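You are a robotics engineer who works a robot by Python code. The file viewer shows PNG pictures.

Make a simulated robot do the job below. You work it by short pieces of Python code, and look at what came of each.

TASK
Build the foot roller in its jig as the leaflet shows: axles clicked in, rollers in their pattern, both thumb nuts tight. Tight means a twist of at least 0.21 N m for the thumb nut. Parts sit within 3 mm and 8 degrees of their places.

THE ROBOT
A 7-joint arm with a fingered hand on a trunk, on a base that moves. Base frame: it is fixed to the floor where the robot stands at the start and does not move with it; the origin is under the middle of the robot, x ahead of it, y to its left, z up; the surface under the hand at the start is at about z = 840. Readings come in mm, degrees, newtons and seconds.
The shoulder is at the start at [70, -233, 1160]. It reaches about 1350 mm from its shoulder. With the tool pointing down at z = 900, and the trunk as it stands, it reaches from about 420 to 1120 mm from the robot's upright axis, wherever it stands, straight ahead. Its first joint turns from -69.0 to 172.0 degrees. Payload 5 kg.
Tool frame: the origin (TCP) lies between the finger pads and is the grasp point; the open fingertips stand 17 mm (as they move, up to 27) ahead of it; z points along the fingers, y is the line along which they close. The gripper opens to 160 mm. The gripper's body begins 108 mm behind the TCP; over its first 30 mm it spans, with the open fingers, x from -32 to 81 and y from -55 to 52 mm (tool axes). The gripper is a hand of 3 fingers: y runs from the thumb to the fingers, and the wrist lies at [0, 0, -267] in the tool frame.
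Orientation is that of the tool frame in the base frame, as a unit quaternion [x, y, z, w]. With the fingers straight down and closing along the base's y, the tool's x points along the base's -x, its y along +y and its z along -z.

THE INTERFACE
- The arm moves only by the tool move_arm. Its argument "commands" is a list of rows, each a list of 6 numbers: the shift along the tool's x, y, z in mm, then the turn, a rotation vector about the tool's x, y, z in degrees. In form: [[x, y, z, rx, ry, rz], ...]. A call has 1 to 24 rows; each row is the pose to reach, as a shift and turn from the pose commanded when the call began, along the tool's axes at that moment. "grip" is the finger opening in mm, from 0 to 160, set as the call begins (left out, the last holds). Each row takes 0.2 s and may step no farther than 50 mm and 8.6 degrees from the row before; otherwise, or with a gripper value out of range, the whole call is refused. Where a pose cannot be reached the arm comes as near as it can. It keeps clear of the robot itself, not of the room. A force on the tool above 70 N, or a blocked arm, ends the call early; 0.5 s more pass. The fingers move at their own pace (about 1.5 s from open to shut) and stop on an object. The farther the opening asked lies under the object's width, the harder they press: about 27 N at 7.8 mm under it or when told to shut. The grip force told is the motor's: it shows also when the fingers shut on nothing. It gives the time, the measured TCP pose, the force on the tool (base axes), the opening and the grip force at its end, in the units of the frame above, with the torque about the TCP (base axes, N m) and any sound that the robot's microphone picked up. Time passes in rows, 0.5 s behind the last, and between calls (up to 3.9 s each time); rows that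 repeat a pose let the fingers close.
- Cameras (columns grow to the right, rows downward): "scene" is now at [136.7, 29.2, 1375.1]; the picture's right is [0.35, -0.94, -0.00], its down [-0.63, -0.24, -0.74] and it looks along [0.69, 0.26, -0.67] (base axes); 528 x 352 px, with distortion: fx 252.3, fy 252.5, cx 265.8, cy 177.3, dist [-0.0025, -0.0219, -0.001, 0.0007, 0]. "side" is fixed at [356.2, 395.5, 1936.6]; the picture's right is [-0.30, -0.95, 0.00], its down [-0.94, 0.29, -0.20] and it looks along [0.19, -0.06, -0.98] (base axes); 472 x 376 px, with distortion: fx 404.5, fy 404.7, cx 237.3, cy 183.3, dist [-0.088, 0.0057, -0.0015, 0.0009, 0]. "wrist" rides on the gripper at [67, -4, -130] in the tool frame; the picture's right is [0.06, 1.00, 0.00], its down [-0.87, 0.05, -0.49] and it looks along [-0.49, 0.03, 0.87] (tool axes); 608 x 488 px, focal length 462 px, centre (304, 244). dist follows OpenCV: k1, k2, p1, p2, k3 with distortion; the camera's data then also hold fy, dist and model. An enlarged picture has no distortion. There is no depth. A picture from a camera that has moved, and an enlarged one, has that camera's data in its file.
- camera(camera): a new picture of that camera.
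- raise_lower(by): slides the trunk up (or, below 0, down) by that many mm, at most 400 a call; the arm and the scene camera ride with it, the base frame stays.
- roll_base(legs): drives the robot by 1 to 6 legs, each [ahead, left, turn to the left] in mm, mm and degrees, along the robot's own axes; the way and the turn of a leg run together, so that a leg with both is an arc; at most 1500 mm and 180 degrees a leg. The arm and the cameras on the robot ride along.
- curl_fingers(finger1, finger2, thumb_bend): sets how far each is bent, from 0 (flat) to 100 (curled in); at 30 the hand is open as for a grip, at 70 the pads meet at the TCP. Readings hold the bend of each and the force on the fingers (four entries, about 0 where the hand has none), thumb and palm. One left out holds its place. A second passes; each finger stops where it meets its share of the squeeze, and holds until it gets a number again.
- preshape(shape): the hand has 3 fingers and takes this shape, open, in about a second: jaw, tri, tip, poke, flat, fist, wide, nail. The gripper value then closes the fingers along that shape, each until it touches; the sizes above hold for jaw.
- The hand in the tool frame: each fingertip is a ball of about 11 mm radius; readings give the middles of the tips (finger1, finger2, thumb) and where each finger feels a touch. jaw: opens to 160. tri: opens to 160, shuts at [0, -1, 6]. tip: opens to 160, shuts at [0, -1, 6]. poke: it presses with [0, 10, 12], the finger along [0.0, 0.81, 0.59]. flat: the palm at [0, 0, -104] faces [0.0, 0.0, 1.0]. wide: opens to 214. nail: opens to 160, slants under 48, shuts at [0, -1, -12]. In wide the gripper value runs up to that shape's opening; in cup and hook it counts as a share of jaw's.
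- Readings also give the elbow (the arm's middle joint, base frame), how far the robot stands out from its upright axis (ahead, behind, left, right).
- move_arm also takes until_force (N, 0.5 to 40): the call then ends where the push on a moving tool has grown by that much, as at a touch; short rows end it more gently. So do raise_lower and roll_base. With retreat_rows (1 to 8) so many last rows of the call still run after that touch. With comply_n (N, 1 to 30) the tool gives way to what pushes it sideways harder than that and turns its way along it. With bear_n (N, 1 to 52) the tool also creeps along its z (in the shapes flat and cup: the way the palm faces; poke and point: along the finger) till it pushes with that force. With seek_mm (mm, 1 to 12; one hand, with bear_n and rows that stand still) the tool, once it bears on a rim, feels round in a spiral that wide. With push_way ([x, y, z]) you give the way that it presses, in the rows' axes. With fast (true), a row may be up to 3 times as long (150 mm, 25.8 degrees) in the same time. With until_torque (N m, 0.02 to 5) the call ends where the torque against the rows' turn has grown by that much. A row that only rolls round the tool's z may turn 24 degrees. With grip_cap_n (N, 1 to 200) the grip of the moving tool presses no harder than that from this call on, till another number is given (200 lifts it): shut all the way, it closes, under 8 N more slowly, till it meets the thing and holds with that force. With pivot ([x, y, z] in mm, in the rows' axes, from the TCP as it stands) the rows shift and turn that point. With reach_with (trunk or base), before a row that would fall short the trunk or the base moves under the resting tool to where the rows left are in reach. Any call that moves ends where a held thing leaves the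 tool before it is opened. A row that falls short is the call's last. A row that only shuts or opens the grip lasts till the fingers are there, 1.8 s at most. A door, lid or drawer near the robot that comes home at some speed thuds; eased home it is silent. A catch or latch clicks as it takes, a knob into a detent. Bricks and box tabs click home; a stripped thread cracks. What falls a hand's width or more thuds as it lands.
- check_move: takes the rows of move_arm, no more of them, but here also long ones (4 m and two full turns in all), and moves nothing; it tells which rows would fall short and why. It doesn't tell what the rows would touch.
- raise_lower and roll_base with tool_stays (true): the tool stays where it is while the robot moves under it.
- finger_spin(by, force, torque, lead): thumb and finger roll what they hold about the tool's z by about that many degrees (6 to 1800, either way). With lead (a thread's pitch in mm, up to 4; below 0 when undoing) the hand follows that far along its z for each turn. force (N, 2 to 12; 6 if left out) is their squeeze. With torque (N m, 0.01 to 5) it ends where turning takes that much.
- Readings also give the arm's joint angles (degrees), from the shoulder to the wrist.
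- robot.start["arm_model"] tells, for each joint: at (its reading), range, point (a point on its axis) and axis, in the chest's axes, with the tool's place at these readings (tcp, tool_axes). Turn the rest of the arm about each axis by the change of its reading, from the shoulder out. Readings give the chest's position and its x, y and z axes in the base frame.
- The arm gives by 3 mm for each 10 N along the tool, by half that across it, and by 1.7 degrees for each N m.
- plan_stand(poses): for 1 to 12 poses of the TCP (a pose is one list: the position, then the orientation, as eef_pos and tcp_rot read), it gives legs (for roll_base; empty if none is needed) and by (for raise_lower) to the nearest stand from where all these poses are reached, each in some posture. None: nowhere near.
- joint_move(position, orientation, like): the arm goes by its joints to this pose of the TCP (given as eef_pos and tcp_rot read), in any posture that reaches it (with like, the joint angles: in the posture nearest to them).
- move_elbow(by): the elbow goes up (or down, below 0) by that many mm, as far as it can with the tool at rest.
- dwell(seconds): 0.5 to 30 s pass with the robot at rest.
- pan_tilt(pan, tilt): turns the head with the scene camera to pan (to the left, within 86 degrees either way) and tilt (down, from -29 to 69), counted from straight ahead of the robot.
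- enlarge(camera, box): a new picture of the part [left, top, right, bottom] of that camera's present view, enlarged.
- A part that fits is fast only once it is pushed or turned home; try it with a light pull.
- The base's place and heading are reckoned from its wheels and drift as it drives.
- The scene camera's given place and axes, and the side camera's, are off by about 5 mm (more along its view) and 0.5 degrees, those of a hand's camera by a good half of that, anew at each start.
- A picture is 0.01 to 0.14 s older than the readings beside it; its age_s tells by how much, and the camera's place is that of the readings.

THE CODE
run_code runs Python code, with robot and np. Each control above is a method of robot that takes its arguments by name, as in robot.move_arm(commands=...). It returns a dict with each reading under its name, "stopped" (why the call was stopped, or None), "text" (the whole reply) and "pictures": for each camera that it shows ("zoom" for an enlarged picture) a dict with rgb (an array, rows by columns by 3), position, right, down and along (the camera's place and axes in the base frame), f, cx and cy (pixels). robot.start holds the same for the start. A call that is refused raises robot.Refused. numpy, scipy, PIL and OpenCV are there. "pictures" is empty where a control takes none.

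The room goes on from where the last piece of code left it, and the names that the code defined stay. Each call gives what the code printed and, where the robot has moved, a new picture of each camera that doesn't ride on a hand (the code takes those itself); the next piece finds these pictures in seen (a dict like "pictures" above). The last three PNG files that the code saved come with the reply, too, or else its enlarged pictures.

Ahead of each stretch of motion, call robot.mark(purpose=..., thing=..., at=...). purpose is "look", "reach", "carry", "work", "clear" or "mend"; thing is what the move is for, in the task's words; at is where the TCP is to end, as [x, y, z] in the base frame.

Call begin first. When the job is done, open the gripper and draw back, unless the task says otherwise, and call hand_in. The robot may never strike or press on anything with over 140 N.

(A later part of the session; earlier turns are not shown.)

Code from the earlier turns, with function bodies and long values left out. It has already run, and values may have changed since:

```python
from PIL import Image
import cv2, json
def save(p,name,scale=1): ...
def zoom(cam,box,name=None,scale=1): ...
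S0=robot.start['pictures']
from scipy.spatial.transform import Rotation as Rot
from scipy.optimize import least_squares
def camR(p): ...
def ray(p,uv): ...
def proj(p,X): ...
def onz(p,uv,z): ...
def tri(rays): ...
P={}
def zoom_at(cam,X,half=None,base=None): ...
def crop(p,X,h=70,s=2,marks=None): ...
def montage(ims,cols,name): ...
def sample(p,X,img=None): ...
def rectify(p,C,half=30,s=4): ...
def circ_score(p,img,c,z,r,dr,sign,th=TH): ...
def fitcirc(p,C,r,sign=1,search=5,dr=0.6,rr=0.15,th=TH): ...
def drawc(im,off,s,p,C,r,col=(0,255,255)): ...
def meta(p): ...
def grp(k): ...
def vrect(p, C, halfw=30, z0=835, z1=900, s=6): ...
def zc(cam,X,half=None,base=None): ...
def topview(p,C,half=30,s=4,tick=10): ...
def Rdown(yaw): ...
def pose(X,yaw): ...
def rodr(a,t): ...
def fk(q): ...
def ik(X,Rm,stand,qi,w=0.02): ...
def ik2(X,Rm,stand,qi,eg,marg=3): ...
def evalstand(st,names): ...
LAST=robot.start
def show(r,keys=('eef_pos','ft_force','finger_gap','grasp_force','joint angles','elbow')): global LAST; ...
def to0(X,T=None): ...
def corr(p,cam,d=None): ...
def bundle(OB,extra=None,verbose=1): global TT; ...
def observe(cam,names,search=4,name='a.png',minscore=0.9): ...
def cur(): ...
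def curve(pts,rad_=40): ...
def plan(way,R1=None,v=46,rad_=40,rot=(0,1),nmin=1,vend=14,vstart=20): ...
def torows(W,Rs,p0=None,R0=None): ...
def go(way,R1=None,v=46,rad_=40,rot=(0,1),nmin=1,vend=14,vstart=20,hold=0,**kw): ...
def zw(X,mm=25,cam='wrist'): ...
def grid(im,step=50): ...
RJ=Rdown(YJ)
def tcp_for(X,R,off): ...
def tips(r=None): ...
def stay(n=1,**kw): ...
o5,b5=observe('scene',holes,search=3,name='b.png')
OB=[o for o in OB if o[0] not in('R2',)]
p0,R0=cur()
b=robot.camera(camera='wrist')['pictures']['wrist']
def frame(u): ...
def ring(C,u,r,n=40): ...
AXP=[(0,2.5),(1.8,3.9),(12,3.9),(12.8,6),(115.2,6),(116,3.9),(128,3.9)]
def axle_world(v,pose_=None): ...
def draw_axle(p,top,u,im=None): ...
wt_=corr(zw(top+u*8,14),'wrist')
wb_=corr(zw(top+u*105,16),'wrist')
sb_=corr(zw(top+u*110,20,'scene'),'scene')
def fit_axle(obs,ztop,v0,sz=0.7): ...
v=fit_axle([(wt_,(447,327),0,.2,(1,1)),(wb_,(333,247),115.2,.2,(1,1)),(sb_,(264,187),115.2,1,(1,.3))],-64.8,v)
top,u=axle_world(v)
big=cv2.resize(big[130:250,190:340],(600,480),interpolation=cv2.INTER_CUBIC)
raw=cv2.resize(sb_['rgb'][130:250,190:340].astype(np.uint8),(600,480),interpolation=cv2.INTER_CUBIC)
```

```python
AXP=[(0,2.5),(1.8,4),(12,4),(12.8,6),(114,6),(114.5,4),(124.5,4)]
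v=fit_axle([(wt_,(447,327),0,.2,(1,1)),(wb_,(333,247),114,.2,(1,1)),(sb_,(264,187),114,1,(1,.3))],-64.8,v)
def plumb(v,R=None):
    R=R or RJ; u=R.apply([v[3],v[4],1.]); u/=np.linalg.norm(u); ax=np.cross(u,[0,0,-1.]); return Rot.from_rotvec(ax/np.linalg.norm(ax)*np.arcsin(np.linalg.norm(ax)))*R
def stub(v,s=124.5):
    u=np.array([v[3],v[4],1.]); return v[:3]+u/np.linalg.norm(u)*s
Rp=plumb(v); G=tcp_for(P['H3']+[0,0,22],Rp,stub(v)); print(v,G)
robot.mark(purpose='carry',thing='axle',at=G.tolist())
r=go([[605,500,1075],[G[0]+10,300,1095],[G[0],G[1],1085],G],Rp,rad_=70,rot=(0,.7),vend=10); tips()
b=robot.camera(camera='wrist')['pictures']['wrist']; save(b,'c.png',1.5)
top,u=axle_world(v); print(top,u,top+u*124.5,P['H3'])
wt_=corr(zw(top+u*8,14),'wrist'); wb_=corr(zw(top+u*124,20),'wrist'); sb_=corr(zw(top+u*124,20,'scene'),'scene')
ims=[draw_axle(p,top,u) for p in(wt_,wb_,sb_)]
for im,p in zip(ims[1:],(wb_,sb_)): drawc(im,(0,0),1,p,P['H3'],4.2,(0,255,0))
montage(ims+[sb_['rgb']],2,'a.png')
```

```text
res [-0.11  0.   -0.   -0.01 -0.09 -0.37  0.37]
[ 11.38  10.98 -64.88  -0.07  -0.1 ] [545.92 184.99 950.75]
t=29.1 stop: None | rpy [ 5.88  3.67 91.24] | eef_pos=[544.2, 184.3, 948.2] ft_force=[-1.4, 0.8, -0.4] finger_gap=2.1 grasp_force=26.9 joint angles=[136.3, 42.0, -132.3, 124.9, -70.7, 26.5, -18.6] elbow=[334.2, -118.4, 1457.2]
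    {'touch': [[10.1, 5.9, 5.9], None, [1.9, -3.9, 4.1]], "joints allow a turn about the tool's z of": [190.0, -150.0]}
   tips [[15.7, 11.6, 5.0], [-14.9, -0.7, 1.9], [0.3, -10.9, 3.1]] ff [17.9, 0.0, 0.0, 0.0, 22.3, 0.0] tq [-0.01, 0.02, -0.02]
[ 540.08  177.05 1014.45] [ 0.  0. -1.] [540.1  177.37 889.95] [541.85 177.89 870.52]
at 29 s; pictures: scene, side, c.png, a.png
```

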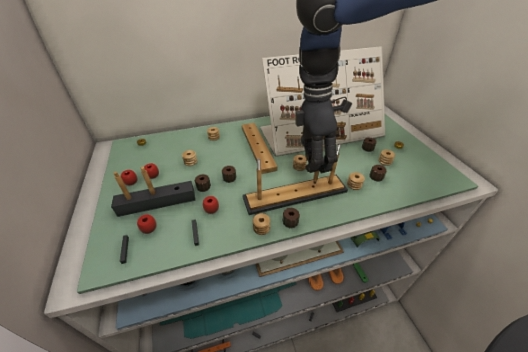

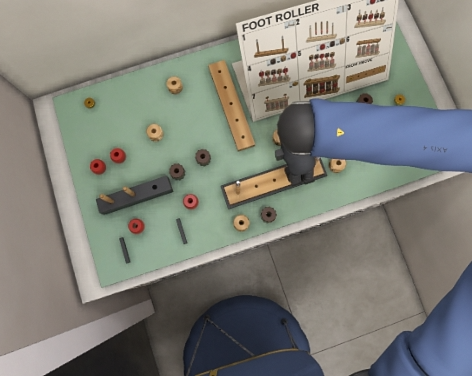

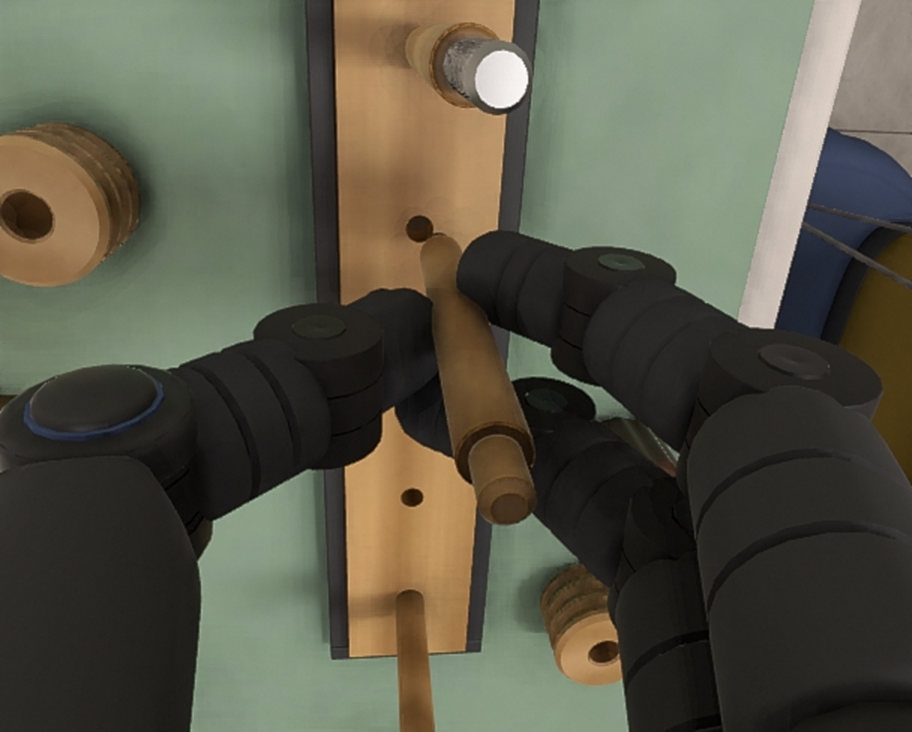

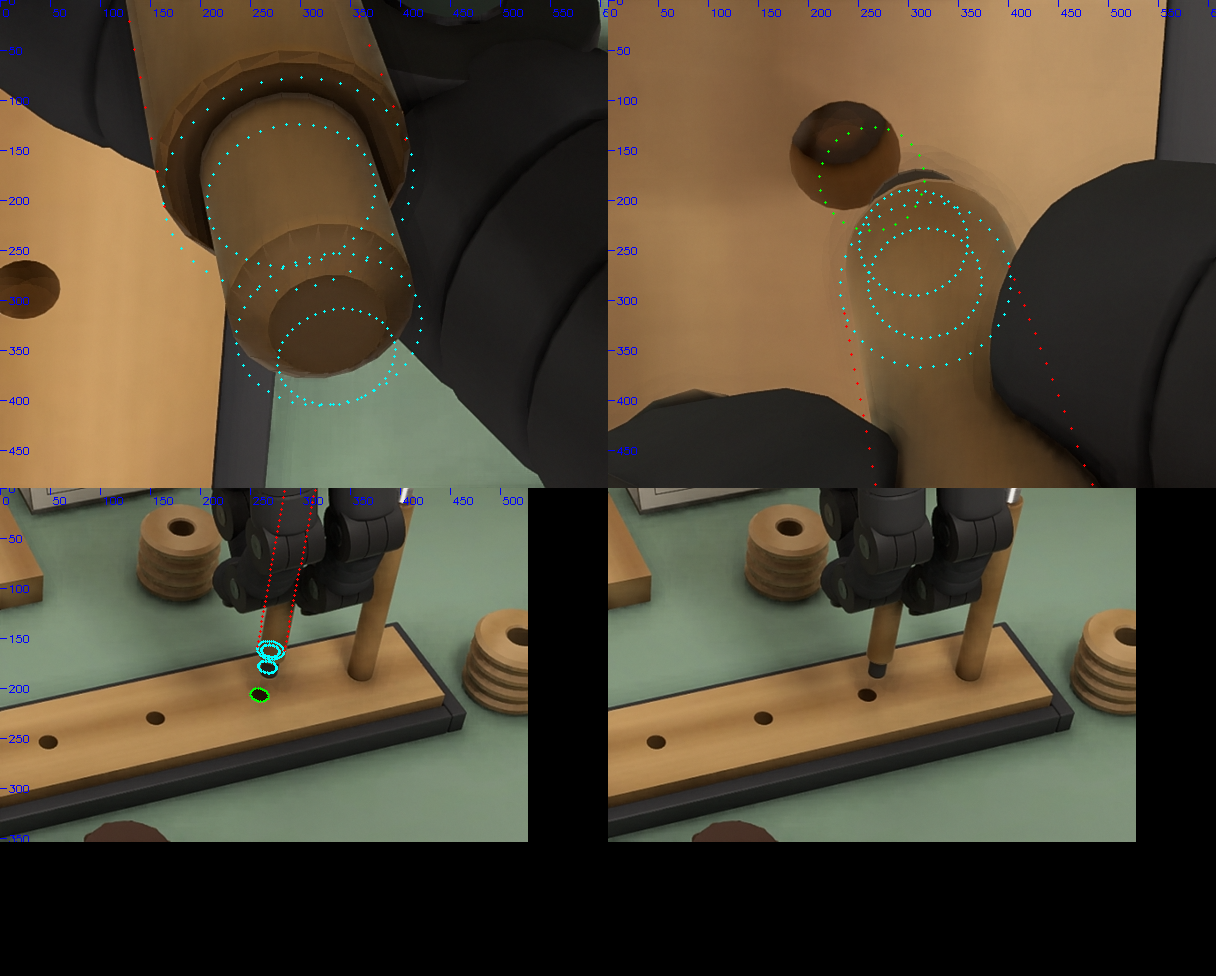

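```python
w0=S0['wrist']; R00=Rot.from_quat(robot.start['tcp_rot']); 
HE_R=R00.inv().as_matrix()@camR(w0).T; HE_t=R00.inv().apply(w0['position']-np.array(robot.start['eef_pos'])); print(HE_t,HE_R.T)
HE_t=(HE_t+np.array([67,-4,-130]))/2
def toolpose(p=None):
    p=p or robot.camera(camera='wrist')['pictures']['wrist']
    R=Rot.from_matrix(camR(p).T@HE_R.T); return np.array(p['position'])-R.apply(HE_t),R
def sync():
    global LAST
    p,R=toolpose(); LAST=dict(LAST); d=p-np.array(LAST['eef_pos']); LAST['eef_pos']=p.tolist(); LAST['tcp_rot']=R.as_quat().tolist(); return d
print('settled by',sync())
o6,b6=observe('wrist',['H1','H3','L4','L1'],search=4,name='b.png')
p=zw(P['P4'],12); C,r_,s=fitcirc(corr(p,'wrist'),P['P4'],3,-1,search=3,dr=.3); print(C-P['P4'],r_,s)
im=grid(p['rgb']); drawc(im,(0,0),1,corr(p,'wrist'),C,r_); Image.fromarray(im).save('c.png')
o6.append(('P4','wrist',meta(p),proj(corr(p,'wrist'),C),1,1))
print([o[0] for o in o6])
OB+=o6+[o for o in o5 if o[0] not in('R2','R3','N2')]
E=bundle(OB); print({k:P[k].round(2).tolist() for k in('P4','H3','H2','H1','P0','A2')})
```

```text
[  66.06   -4.7  -131.27] [[ 0.06  1.    0.  ]
 [-0.87  0.05 -0.49]
 [-0.49  0.03  0.87]]
settled by [-1.68 -1.66 -0.24]
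[ 1.84 -1.24  0.  ] 2.9774192391116956 1.7529516128015397
['H1', 'H3', 'L4', 'L1', 'P4']
scene [ 3.27  0.64 10.88  0.45 -0.12  0.09] sd [0.97 2.25 1.86 0.04 0.08 0.07] rms 0.11
side [ 3.7  -1.99 -3.65 -0.06  0.06  0.13] sd [1.32 1.39 2.73 0.07 0.06 0.1 ] rms 0.14
wrist [ 3.36 -2.43 -5.36 -0.05  0.13 -0.14] sd [0.48 1.46 2.49 0.06 0.07 0.09] rms 0.14
T [-0.22  1.01  0.11] [0.5  0.55 0.05] z sd {'A': 3.0, 'H': 3.0, 'P': 2.9, 'T': 3.0, 'nut': 3.0, 'rol': 3.0}
big []
{'P4': [544.58, 124.92, 1002.41], 'H3': [543.23, 177.02, 868.8], 'H2': [541.82, 229.01, 868.8], 'H1': [540.48, 281.05, 868.8], 'P0': [539.43, 333.09, 1002.41], 'A2': [612.2, 600.94, 978.49]}
at 29 s; pictures: b.png, c.png
```

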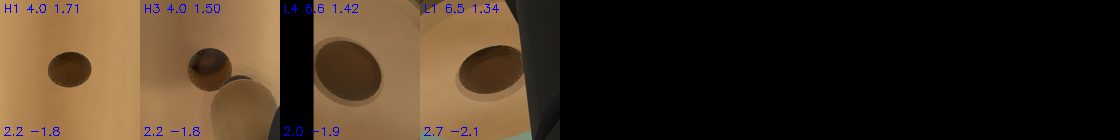

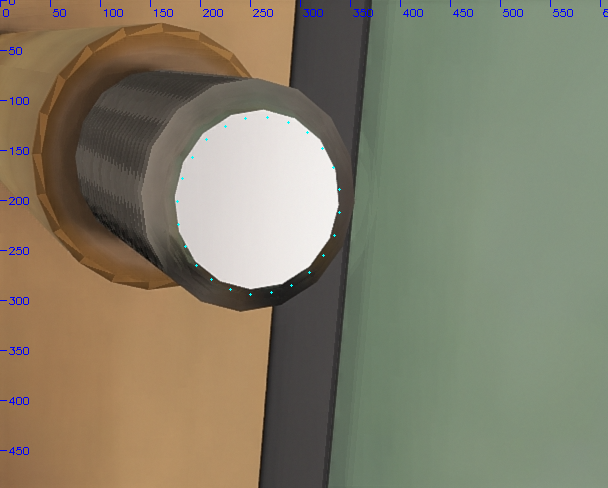

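```python
HE_t=np.array([66.8,-4.5,-130.2]); sync()
def recorr(pc,cam):
    b=corr(robot.camera(camera=cam)['pictures'][cam],cam); q=dict(pc)
    for k in('position','right','down','along'): q[k]=b[k]
    return q
wt_,wb_,sb_=recorr(wt_,'wrist'),recorr(wb_,'wrist'),recorr(sb_,'scene')
v=fit_axle([(wt_,(330,325),0,.2,(1,1)),(wb_,(324,266),114,.2,(1,1)),(sb_,(269,184),124,.7,(1,.7))],-(P['A1'][2]-915),v,sz=1.5)
top,u=axle_world(v); print(v,u,'stub',top+u*124.5)
Hw,_,_=fitcirc(wb_,P['H3'],4.1,1,search=2,th=np.radians(np.linspace(-100,100,30))); Hs,_,_=fitcirc(sb_,P['H3'],4.1,1,search=2); print(Hw,Hs,P['H3'])
ims=[draw_axle(p,top,u) for p in(wt_,wb_,sb_)]
for im,p in zip(ims[1:],(wb_,sb_)): drawc(im,(0,0),1,p,P['H3'],4.2,(0,255,0))
up=lambda im: cv2.resize(im[120:240,190:340].astype(np.uint8),(600,480),interpolation=cv2.INTER_CUBIC)
montage(ims[:2]+[up(ims[2]),up(sb_['rgb'])],2,'a.png')
```

```text
res [ 0.7  -0.01 -0.    0.04  0.07  0.16 -0.44]
[ 10.2    9.29 -62.45  -0.07  -0.1 ] [-0.01 -0.   -1.  ] stub [539.03 176.69 887.5 ]
[543.36 176.67 868.8 ] [543.06 177.22 868.8 ] [543.23 177.02 868.8 ]
at 29 s; pictures: a.png
```

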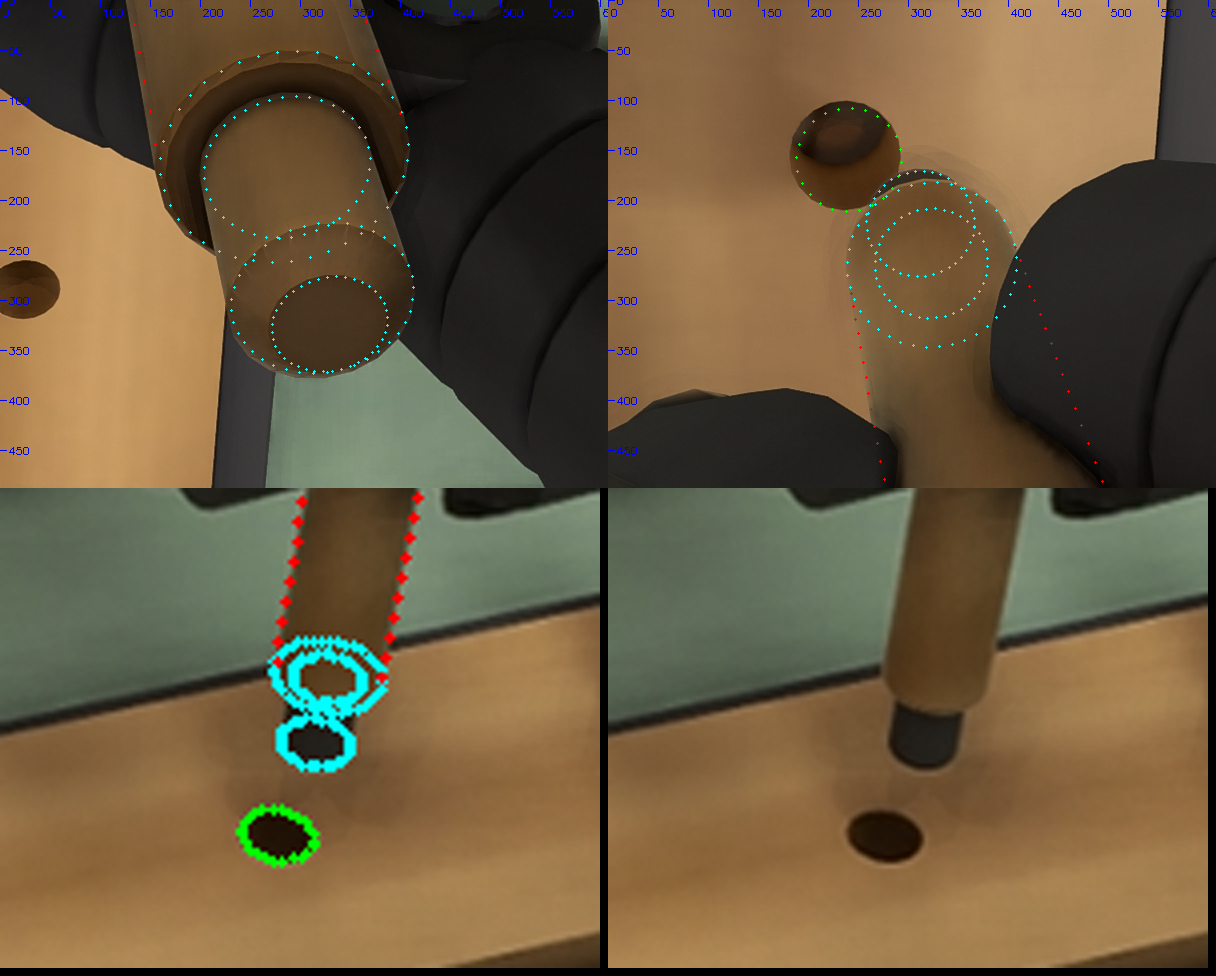

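```python
robot.mark(purpose='carry',thing='axle',at=(cur()[0]+[4.3,.1,-29]).tolist())
r=go([cur()[0]+[4.3,.1,-15.5]],v=7,hold=1); print(sync())
def look_axle(H,name='a.png'):
    top,u=axle_world(v); print('stub-hole',top+u*124.5-P[H],u)
    wt_=corr(zw(top+u*8,14),'wrist'); wb_=corr(zw(top+u*124,20),'wrist'); sb_=corr(zw(top+u*124,20,'scene'),'scene')
    ims=[draw_axle(p,top,u) for p in(wt_,wb_,sb_)]
    for im,p in zip(ims[1:],(wb_,sb_)): drawc(im,(0,0),1,p,P[H],4.2,(0,255,0))
    up=lambda im: cv2.resize(im[120:240,190:340].astype(np.uint8),(600,480),interpolation=cv2.INTER_CUBIC)
    montage(ims[:2]+[up(ims[2]),up(sb_['rgb'])],2,name); return wt_,wb_,sb_
wt_,wb_,sb_=look_axle('H3')
```

```text
t=30.1 stop: None | rpy [ 5.8   3.75 91.33] | eef_pos=[549.0, 183.9, 934.2] ft_force=[0.7, 0.6, 0.1] finger_gap=2.1 grasp_force=26.2 joint angles=[134.7, 41.7, -132.5, 124.4, -70.1, 25.1, -18.6] elbow=[342.2, -117.7, 1450.7]
    {'touch': [[10.4, 5.9, 4.8], None, [2.1, -4.1, 4.4]], "joints allow a turn about the tool's z of": [190.0, -150.0]}
[-1.71 -0.11 -1.19]
stub-hole [0.66 0.66 3.31] [-0.01  0.   -1.  ]
at 30 s; pictures: scene, side, a.png
```

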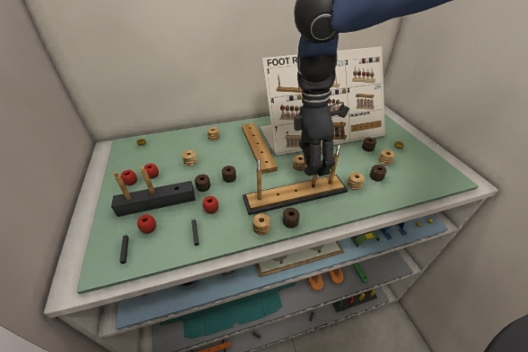

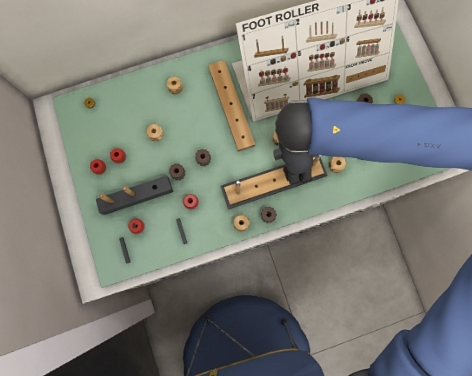

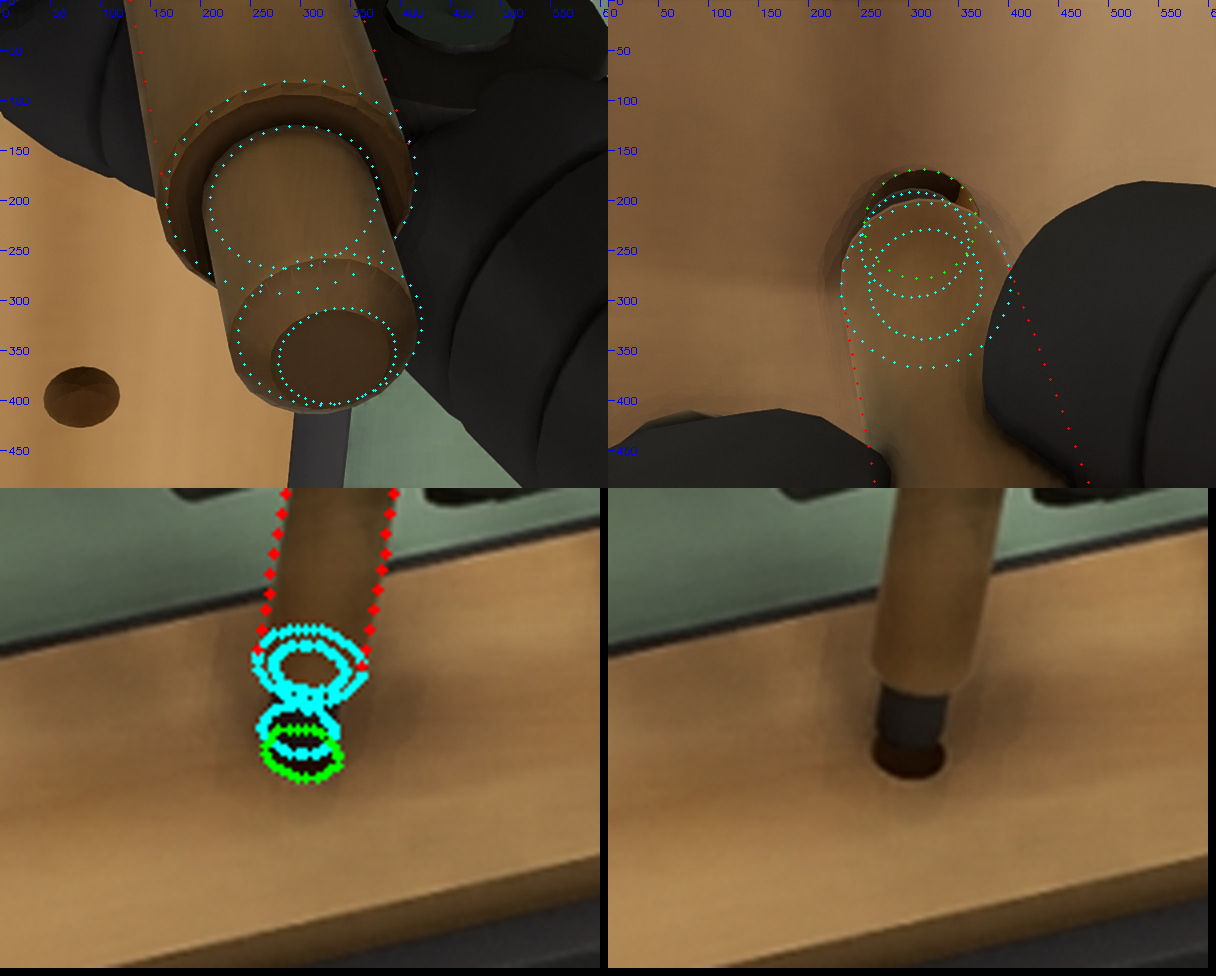

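```python
def line(d,n,first=None,**kw):
    p0,R0=cur(); d=np.array(d,float); f=np.zeros(3) if first is None else np.array(first,float)
    W=[p0+f+d*(i+1)/n for i in range(n)]
    return show(robot.move_arm(commands=torows(W,[R0]*n),**kw))
robot.mark(purpose='work',thing='axle',at=(cur()[0]+[-.7,-.4,-14]).tolist())
r=line([0,0,-15],8,first=[-.7,-.4,0],until_force=6); print(r['text']); print(sync())
wt_,wb_,sb_=look_axle('H3')
```

```text
t=32.2 stop: None | rpy [ 5.8   3.75 91.33] | eef_pos=[547.7, 184.7, 920.0] ft_force=[-0.1, 0.5, 0.6] finger_gap=1.9 grasp_force=27.3 joint angles=[133.5, 41.9, -132.6, 124.7, -69.6, 23.7, -18.3] elbow=[348.6, -115.5, 1442.5]
    {'touch': [[9.9, 6.3, 4.5], None, [1.9, -4.2, 4.7]], "joints allow a turn about the tool's z of": [190.0, -150.0]}
t: 32.2
eef_pos: [547.7, 184.7, 920.0]
tcp_rot: [0.713, -0.699, -0.012, 0.059]
ft_force: [-0.1, 0.5, 0.6]
wrist_torque: [-0.02, 0.01, 0.02]
finger_gap: 1.9
grasp_force: 27.3
shape: tri
bend: [70.0, 74.0, 69.0]
finger forces: [18.9, 0.1, 0.0, 0.1, 22.9, 0.1]
fingertips: [[15.7, 11.6, 5.0], [-14.9, -0.7, 1.9], [-0.2, -11.4, 5.1]]
touch: [[9.9, 6.3, 4.5], -, [1.9, -4.2, 4.7]]
joint angles: [133.5, 41.9, -132.6, 124.7, -69.6, 23.7, -18.3]
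elbow: [348.6, -115.5, 1442.5]
joints allow a turn about the tool's z of: [190.0, -150.0]
trunk travel left (down, up): [-550.0, 390.0]
robot x, y, heading: [-55.2, 473.0, -0.4]
stands out: [684.0, 280.0, 280.0, 691.0]
chest position: [-48.0, 468.3, 1159.1]
chest axes: [[1.0, -0.0071, -0.0037], [0.0072, 1.0, 0.0041], [0.0037, -0.0042, 1.0]]
head pan, tilt: [-15.0, 41.9]
[-0.53 -0.6   0.12]
stub-hole [ 0.57  0.88 -9.57] [-0.01 -0.   -1.  ]
at 32 s; pictures: scene, side, a.png
```

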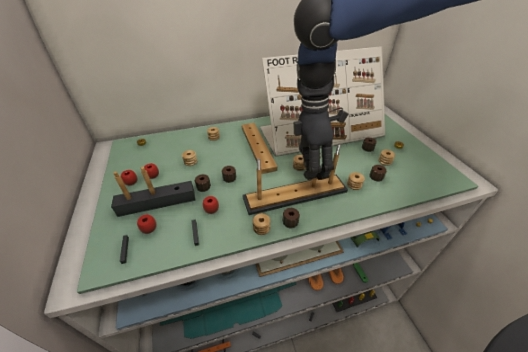

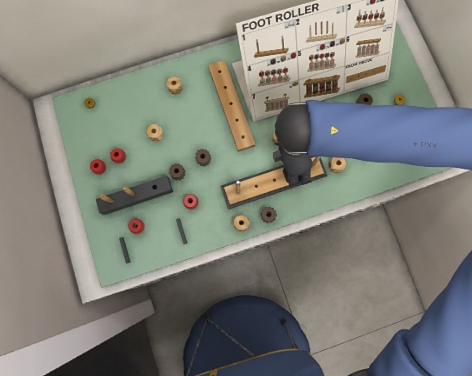

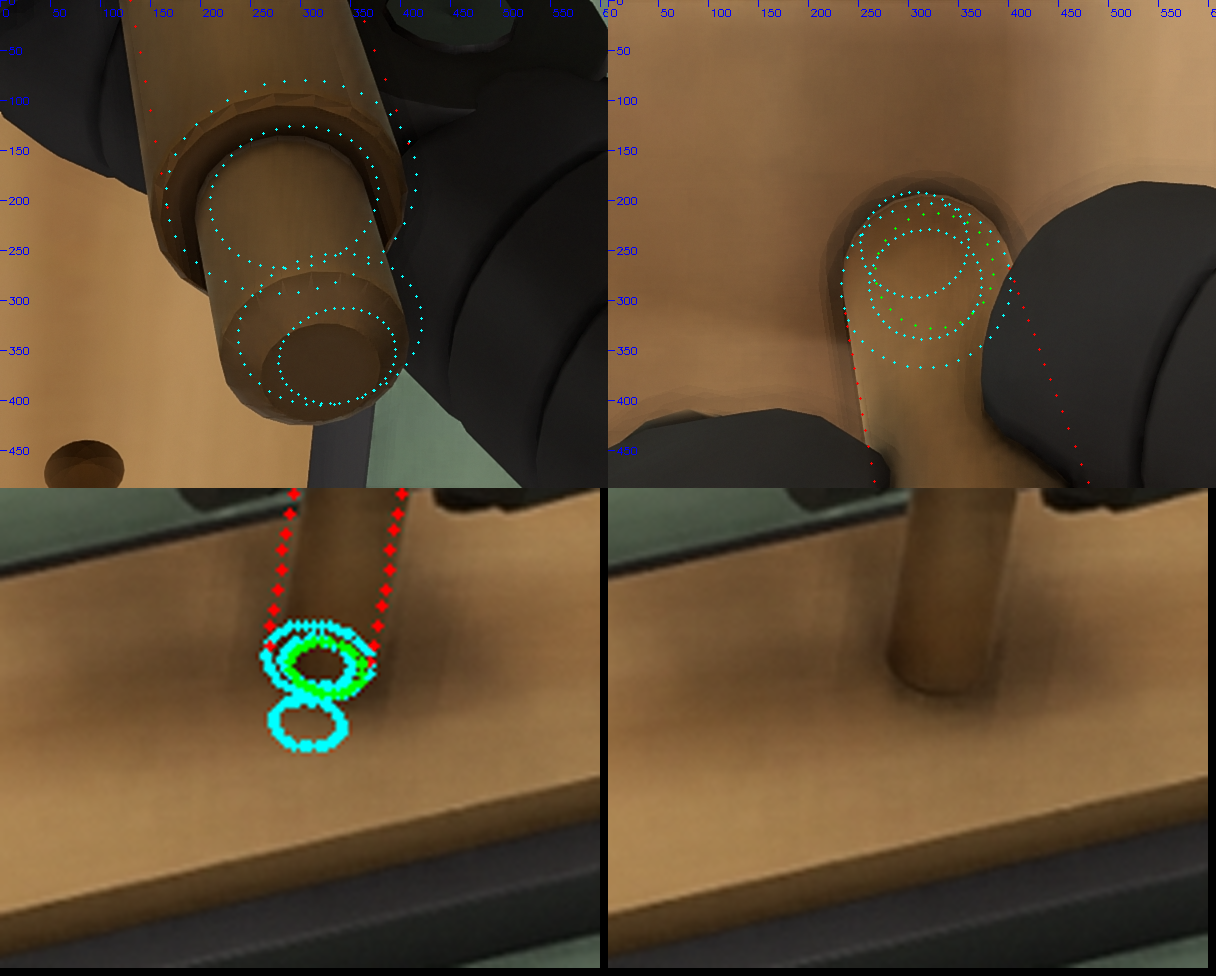

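```python
zpre=cur()[0][2]
r=line([0,0,-10],8,until_force=18); print([l for l in r['text'].split('\n') if not l.split(':')[0] in robot.start]); print(sync()); tips()
wt_,wb_,sb_=look_axle('H3')
```

```text
t=34.4 stop: stopped in row 8: the force on the tool changed by as much as was asked; the commanded pose now lies on the row's line, as far along as the tool got | rpy [ 5.88  3.83 91.33] | eef_pos=[548.6, 183.9, 919.4] ft_force=[1.9, -0.3, 4.0] finger_gap=0.8 grasp_force=27.2 joint angles=[133.2, 41.9, -132.4, 124.6, -69.8, 23.5, -18.4] elbow=[354.2, -117.0, 1438.2]
    {'touch': [[9.3, 7.7, 6.0], None, [0.3, -2.0, 3.5]], "joints allow a turn about the tool's z of": [190.0, -150.0], 'heard': 'snap', 'stopped in row 8': "the force on the tool changed by as much as was asked; the commanded pose now lies on the row's line, as far along as the tool got"}
['touch: [[9.3, 7.7, 6.0], -, [0.3, -2.0, 3.5]]', "joints allow a turn about the tool's z of: [190.0, -150.0]", 'heard: snap', "stopped in row 8: the force on the tool changed by as much as was asked; the commanded pose now lies on the row's line, as far along as the tool got"]
[-0.26 -0.32 -0.09]
   tips [[14.8, 13.2, 6.7], [-14.6, 0.1, 2.3], [0.6, -9.2, 3.2]] ff [17.8, 0.0, 0.0, 0.0, 25.9, 0.0] tq [-0.01, -0.02, 0.0]
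stub-hole [  1.72   0.34 -10.38] [-0.01 -0.   -1.  ]
at 34 s; pictures: scene, side, a.png
```

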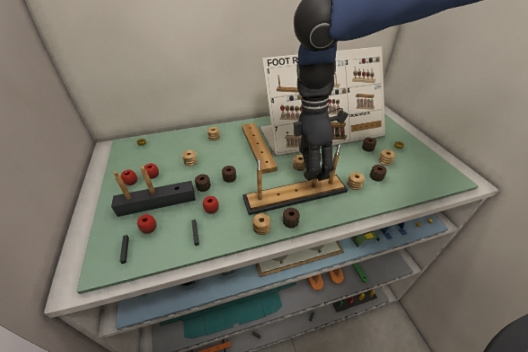

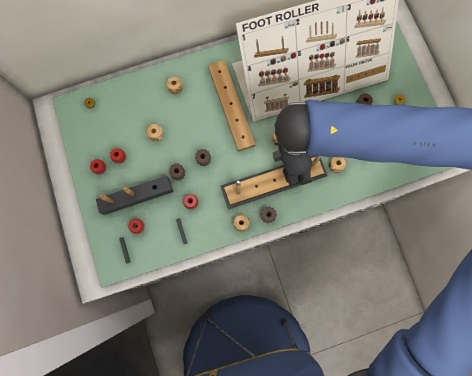

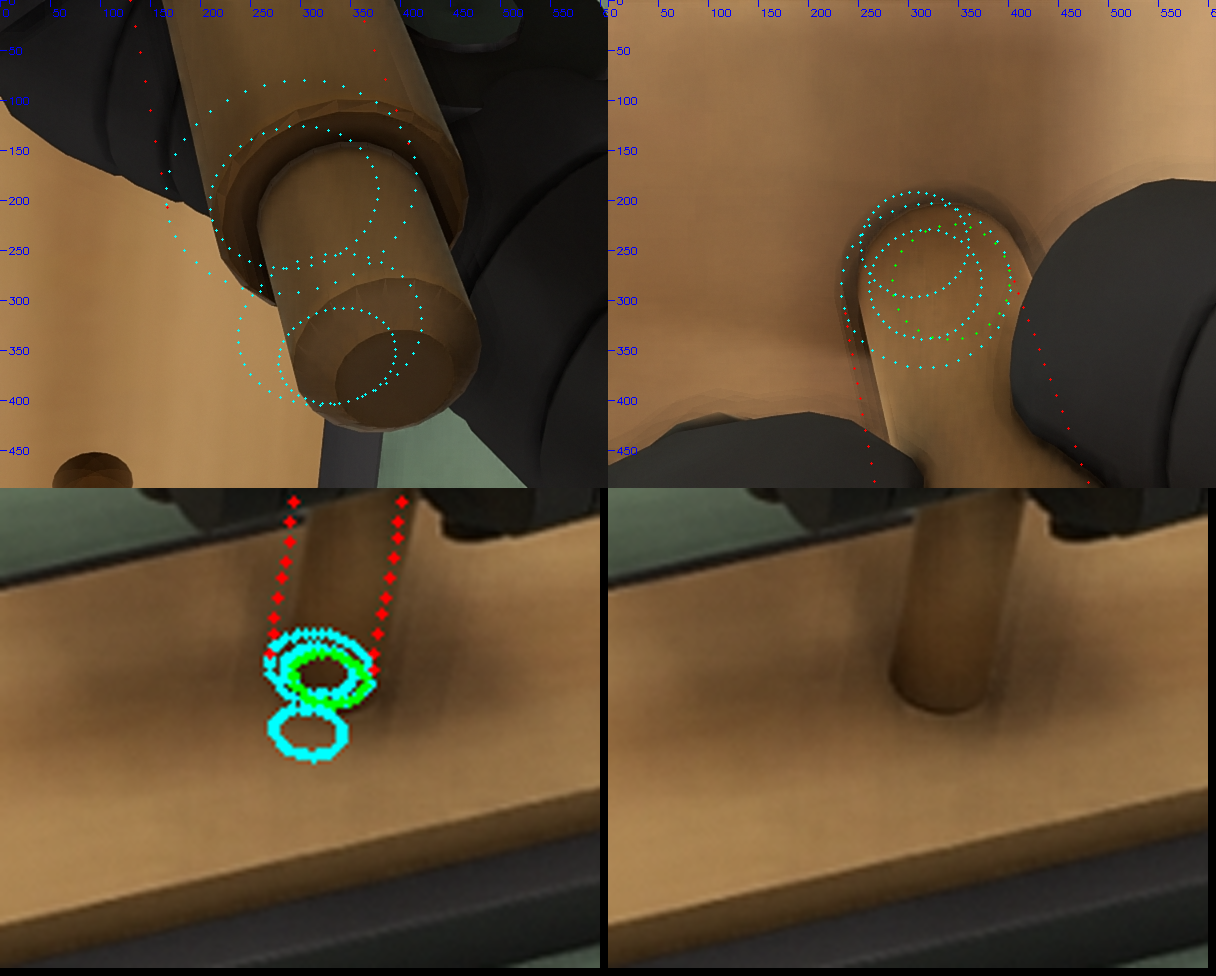

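```python
r=line([0,0,4],4,until_force=8); print(sync()); tips()
```

```text
t=35.5 stop: None | rpy [ 5.8   3.75 91.33] | eef_pos=[548.8, 184.3, 921.9] ft_force=[-0.5, 0.9, -1.9] finger_gap=0.5 grasp_force=26.8 joint angles=[133.4, 42.0, -132.2, 124.6, -69.9, 23.8, -18.4] elbow=[350.5, -119.9, 1439.5]
    {'touch': [[10.5, 8.4, 6.4], None, [0.5, -2.7, 3.9]], "joints allow a turn about the tool's z of": [190.0, -150.0]}
[ 0.82 -1.03 -2.01]
   tips [[14.8, 13.2, 6.7], [-14.6, 0.1, 2.3], [0.6, -9.2, 3.2]] ff [17.1, 0.0, 0.1, 0.1, 23.9, 0.0] tq [0.01, 0.0, -0.03]
at 36 s; pictures: scene, side
```

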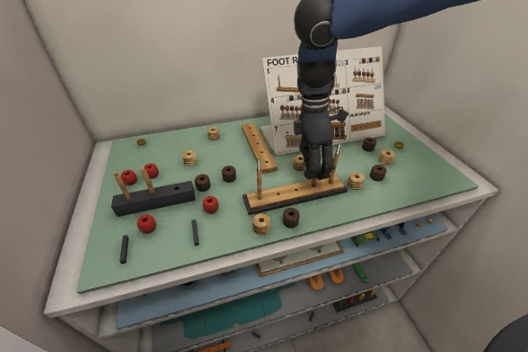

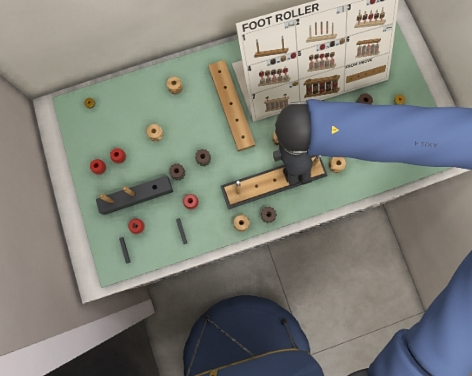

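```python
p0,R0=cur()
r=show(robot.move_arm(commands=torows([p0+[0,0,1.5]]*3,[R0]*3))); print(sync(),cur()[0]); tips()
_=observe('scene',['H1','H2'],search=2,name='b.png')
save(zoom('scene',[280,150,360,210]),'a.png',2)
```

```text
t=36.2 stop: None | rpy [ 5.8   3.75 91.33] | eef_pos=[546.9, 184.9, 921.7] ft_force=[-0.3, 1.8, -3.6] finger_gap=0.5 grasp_force=27.0 joint angles=[133.5, 42.1, -132.2, 124.7, -70.0, 23.9, -18.4] elbow=[347.4, -117.6, 1442.1]
    {'mean force': [-0.09, 1.27, -3.08], 'touch': [[10.4, 8.4, 6.0], None, [-0.1, -2.3, 4.1]], "joints allow a turn about the tool's z of": [190.0, -150.0]}
[ 0.02 -1.37  0.69] [546.92 183.53 922.39]
   tips [[14.8, 13.2, 6.7], [-14.6, 0.1, 2.3], [0.6, -9.2, 3.2]] ff [17.0, 0.0, 0.1, 0.0, 23.9, 0.1] tq [0.03, -0.02, 0.02]
at 36 s; pictures: scene, side, b.png, a.png
```

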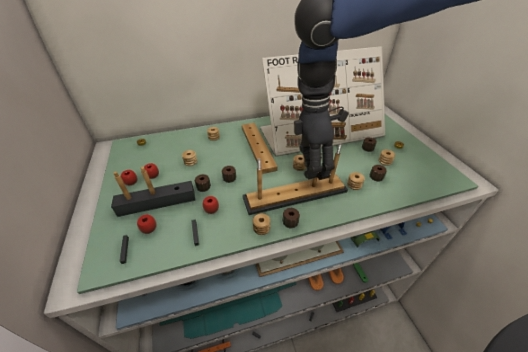

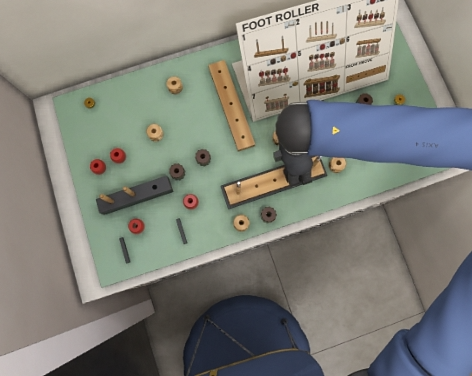

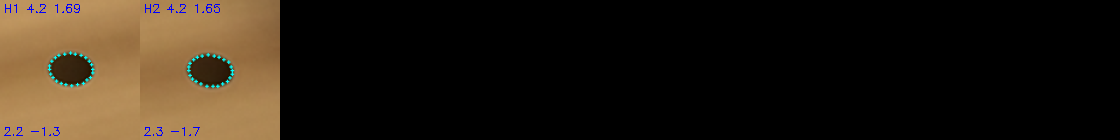

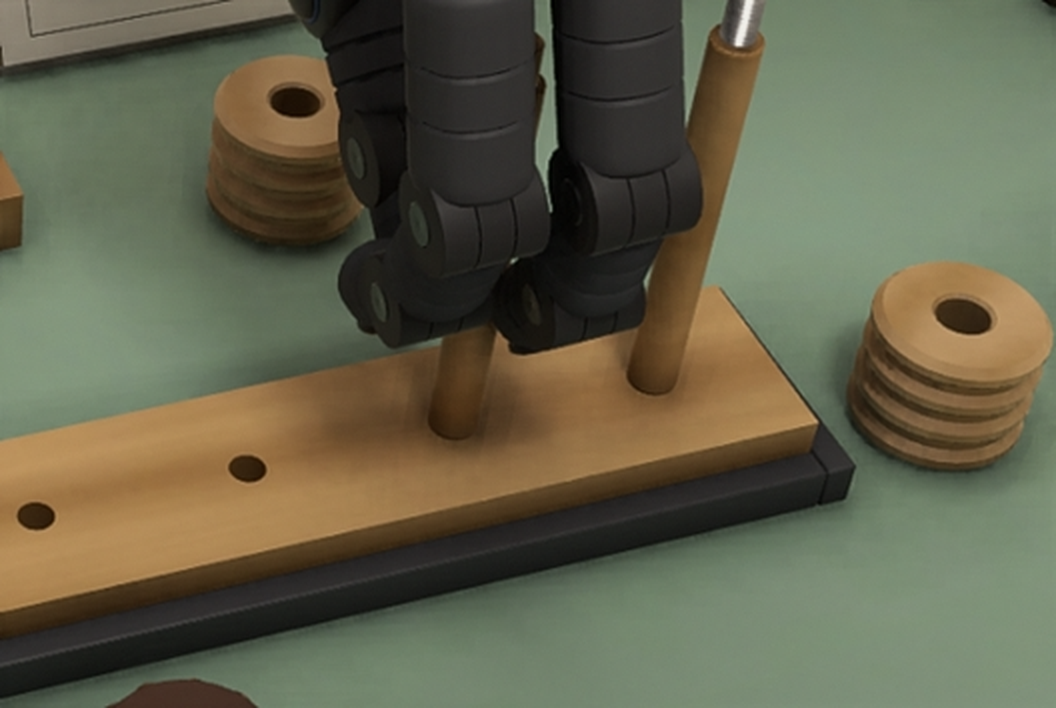

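```python
r=line([0,0,-3.5],2)
robot.mark(purpose='clear',thing='axle',at=(cur()[0]+[0,0,120]).tolist())
r=stay(1,grip=28); sync()
p0,R0=cur(); AOFF=np.array([7.8,0.5,0])
G=tcp_for([P['A2'][0],P['A2'][1],915],RJ,AOFF)
robot.mark(purpose='reach',thing='axle',at=G.tolist())
r=go([p0+[0,0,135],[G[0],G[1]-40,1055],[G[0],G[1],1030],G+[0,0,25]],RJ,rad_=[45,50,20],rot=(.15,.7),vend=12); print(sync())
p=zw(P['A2'],14); pc=corr(p,'wrist'); im=grid(p['rgb']); drawc(im,(0,0),1,pc,P['A2'],2.5); drawc(im,(0,0),1,pc,P['A2']-[0,0,12],6,(255,0,0)); Image.fromarray(im).save('a.png')
_=observe('scene',['H1','H2','L4','D1','L1'],search=2,name='b.png')
save(zoom('scene',[235,135,365,225]),'c.png',2)
```

```text
t=37.1 stop: None | rpy [ 5.8   3.75 91.33] | eef_pos=[547.6, 185.0, 919.8] ft_force=[0.4, -1.4, -0.1] finger_gap=0.0 grasp_force=12.7 joint angles=[133.2, 42.0, -132.2, 124.7, -69.9, 23.6, -18.3] elbow=[347.3, -119.6, 1439.3]
    {'touch': [[9.9, 8.4, 5.8], None, [0.9, -1.7, 4.6]], "joints allow a turn about the tool's z of": [190.0, -150.0]}
t=38.6 stop: None | rpy [ 5.8   3.75 91.33] | eef_pos=[547.5, 185.1, 919.9] ft_force=[0.5, -0.5, -0.1] finger_gap=28.1 grasp_force=0.1 joint angles=[133.2, 42.0, -132.2, 124.7, -69.9, 23.6, -18.3] elbow=[347.3, -119.6, 1439.3]
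    {'mean force': [0.03, -0.34, -0.01], "joints allow a turn about the tool's z of": [190.0, -150.0]}
t=42.6 stop: None | rpy [-0.08 -0.08 91.62] | eef_pos=[613.0, 609.2, 941.9] ft_force=[0.2, 0.6, 0.6] finger_gap=28.0 grasp_force=0.2 joint angles=[123.8, 5.3, -114.6, 104.7, -61.2, 27.2, 7.0] elbow=[493.5, 218.6, 1459.3]
    {"joints allow a turn about the tool's z of": [170.0, -190.0]}
[-2.28 -1.07 -1.3 ]
at 43 s; pictures: scene, side, a.png, b.png, c.png
```

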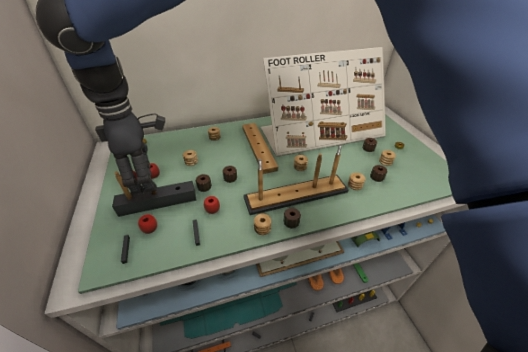

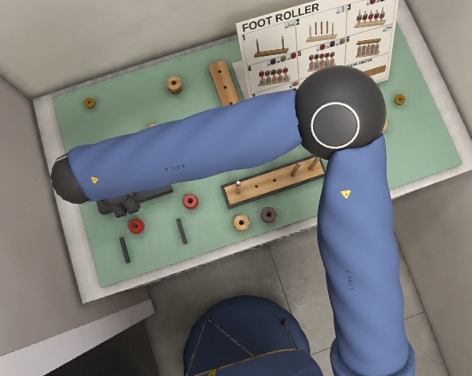

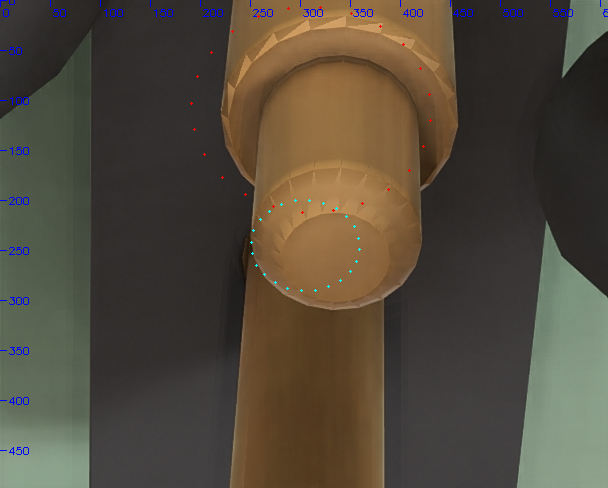

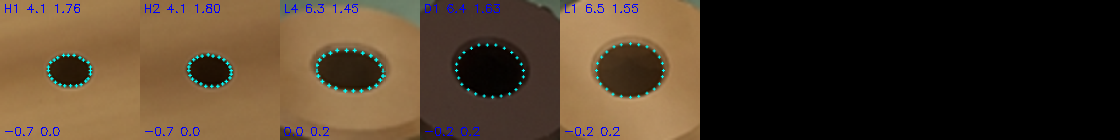

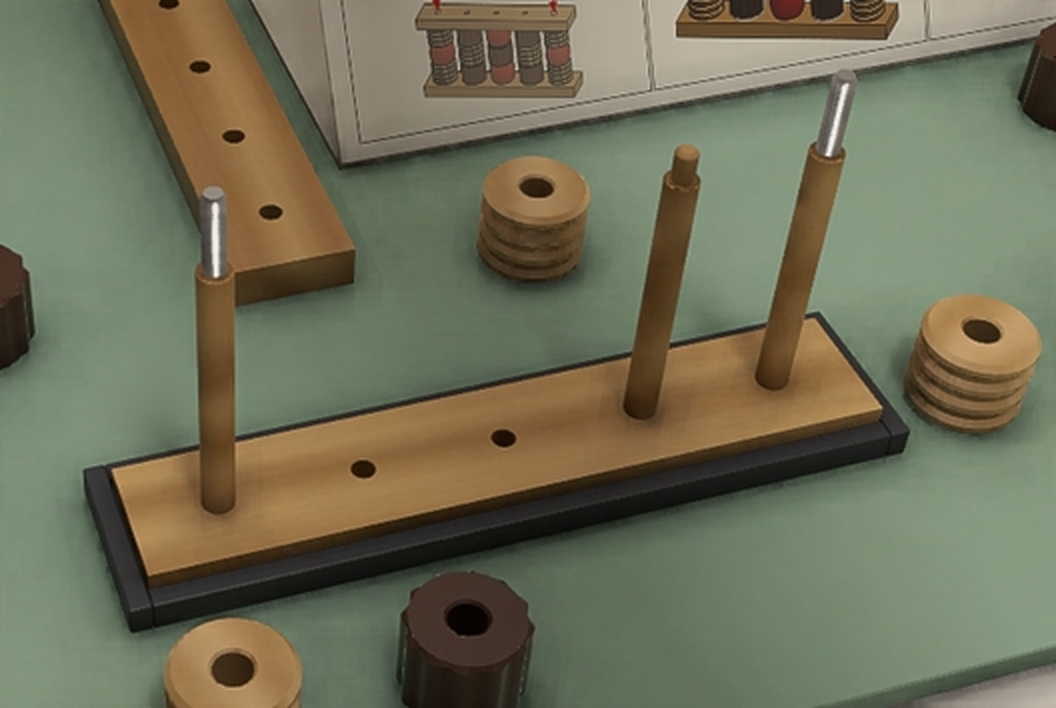

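```python
A=onz(pc,(336,258),P['A2'][2]); G=tcp_for([A[0],A[1],915],RJ,AOFF); print(A,G,cur()[0])
r=go([G],RJ,v=12,vend=6,grip=17); print(sync())
p=zw(P['A2'],14); pc=corr(p,'wrist'); im=grid(p['rgb']); p0,R0=cur(); X=p0+R0.apply(AOFF); X[2]=P['A2'][2]; drawc(im,(0,0),1,pc,X,2.5); Image.fromarray(im).save('a.png')
```

```text
[610.74 601.48 978.49] [611.06 609.29 915.  ] [610.72 608.13 940.6 ]
t=43.7 stop: None | rpy [-0.4   0.08 90.97] | eef_pos=[611.5, 608.9, 915.5] ft_force=[0.3, 0.0, 0.0] finger_gap=16.6 grasp_force=0.1 joint angles=[121.9, 4.9, -115.3, 105.0, -60.7, 24.6, 8.0] elbow=[503.2, 224.1, 1444.2]
    {"joints allow a turn about the tool's z of": [170.0, -190.0]}
[ 0.72 -0.48 -0.03]
at 44 s; pictures: scene, side, a.png
```

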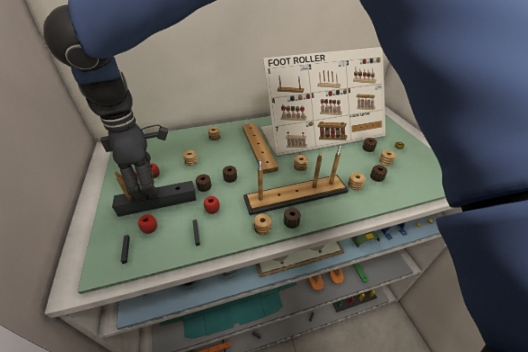

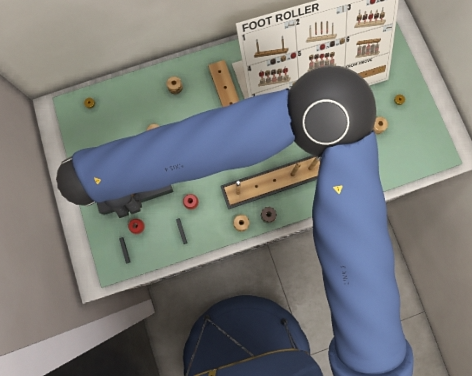

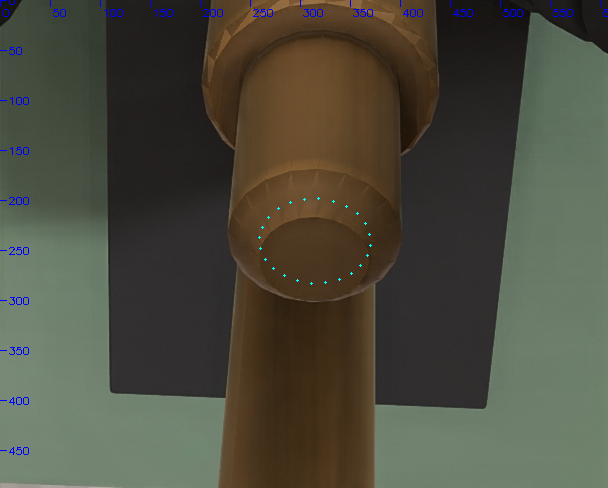

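```python
r=stay(1,grip=0,grip_cap_n=9); tips()
save(robot.camera(camera='wrist')['pictures']['wrist'],'c.png',1.5)
```

```text
t=44.8 stop: None | rpy [-0.4   0.08 90.97] | eef_pos=[611.8, 608.8, 915.6] ft_force=[0.4, -0.5, 0.0] finger_gap=0.0 grasp_force=9.0 joint angles=[121.9, 4.9, -115.3, 105.0, -60.7, 24.6, 8.0] elbow=[503.2, 224.1, 1444.2]
    {'mean force': [-0.2, -0.26, 0.14], 'touch': [[10.9, 6.0, 6.8], None, [4.3, -4.2, 4.1]], "joints allow a turn about the tool's z of": [170.0, -190.0]}
   tips [[15.0, 13.2, 6.2], [-16.1, 7.3, 4.5], [0.5, -11.4, 5.1]] ff [6.6, 0.0, 0.1, 0.0, 6.2, 0.0] tq [-0.01, 0.02, 0.03]
at 45 s; pictures: scene, side, c.png
```

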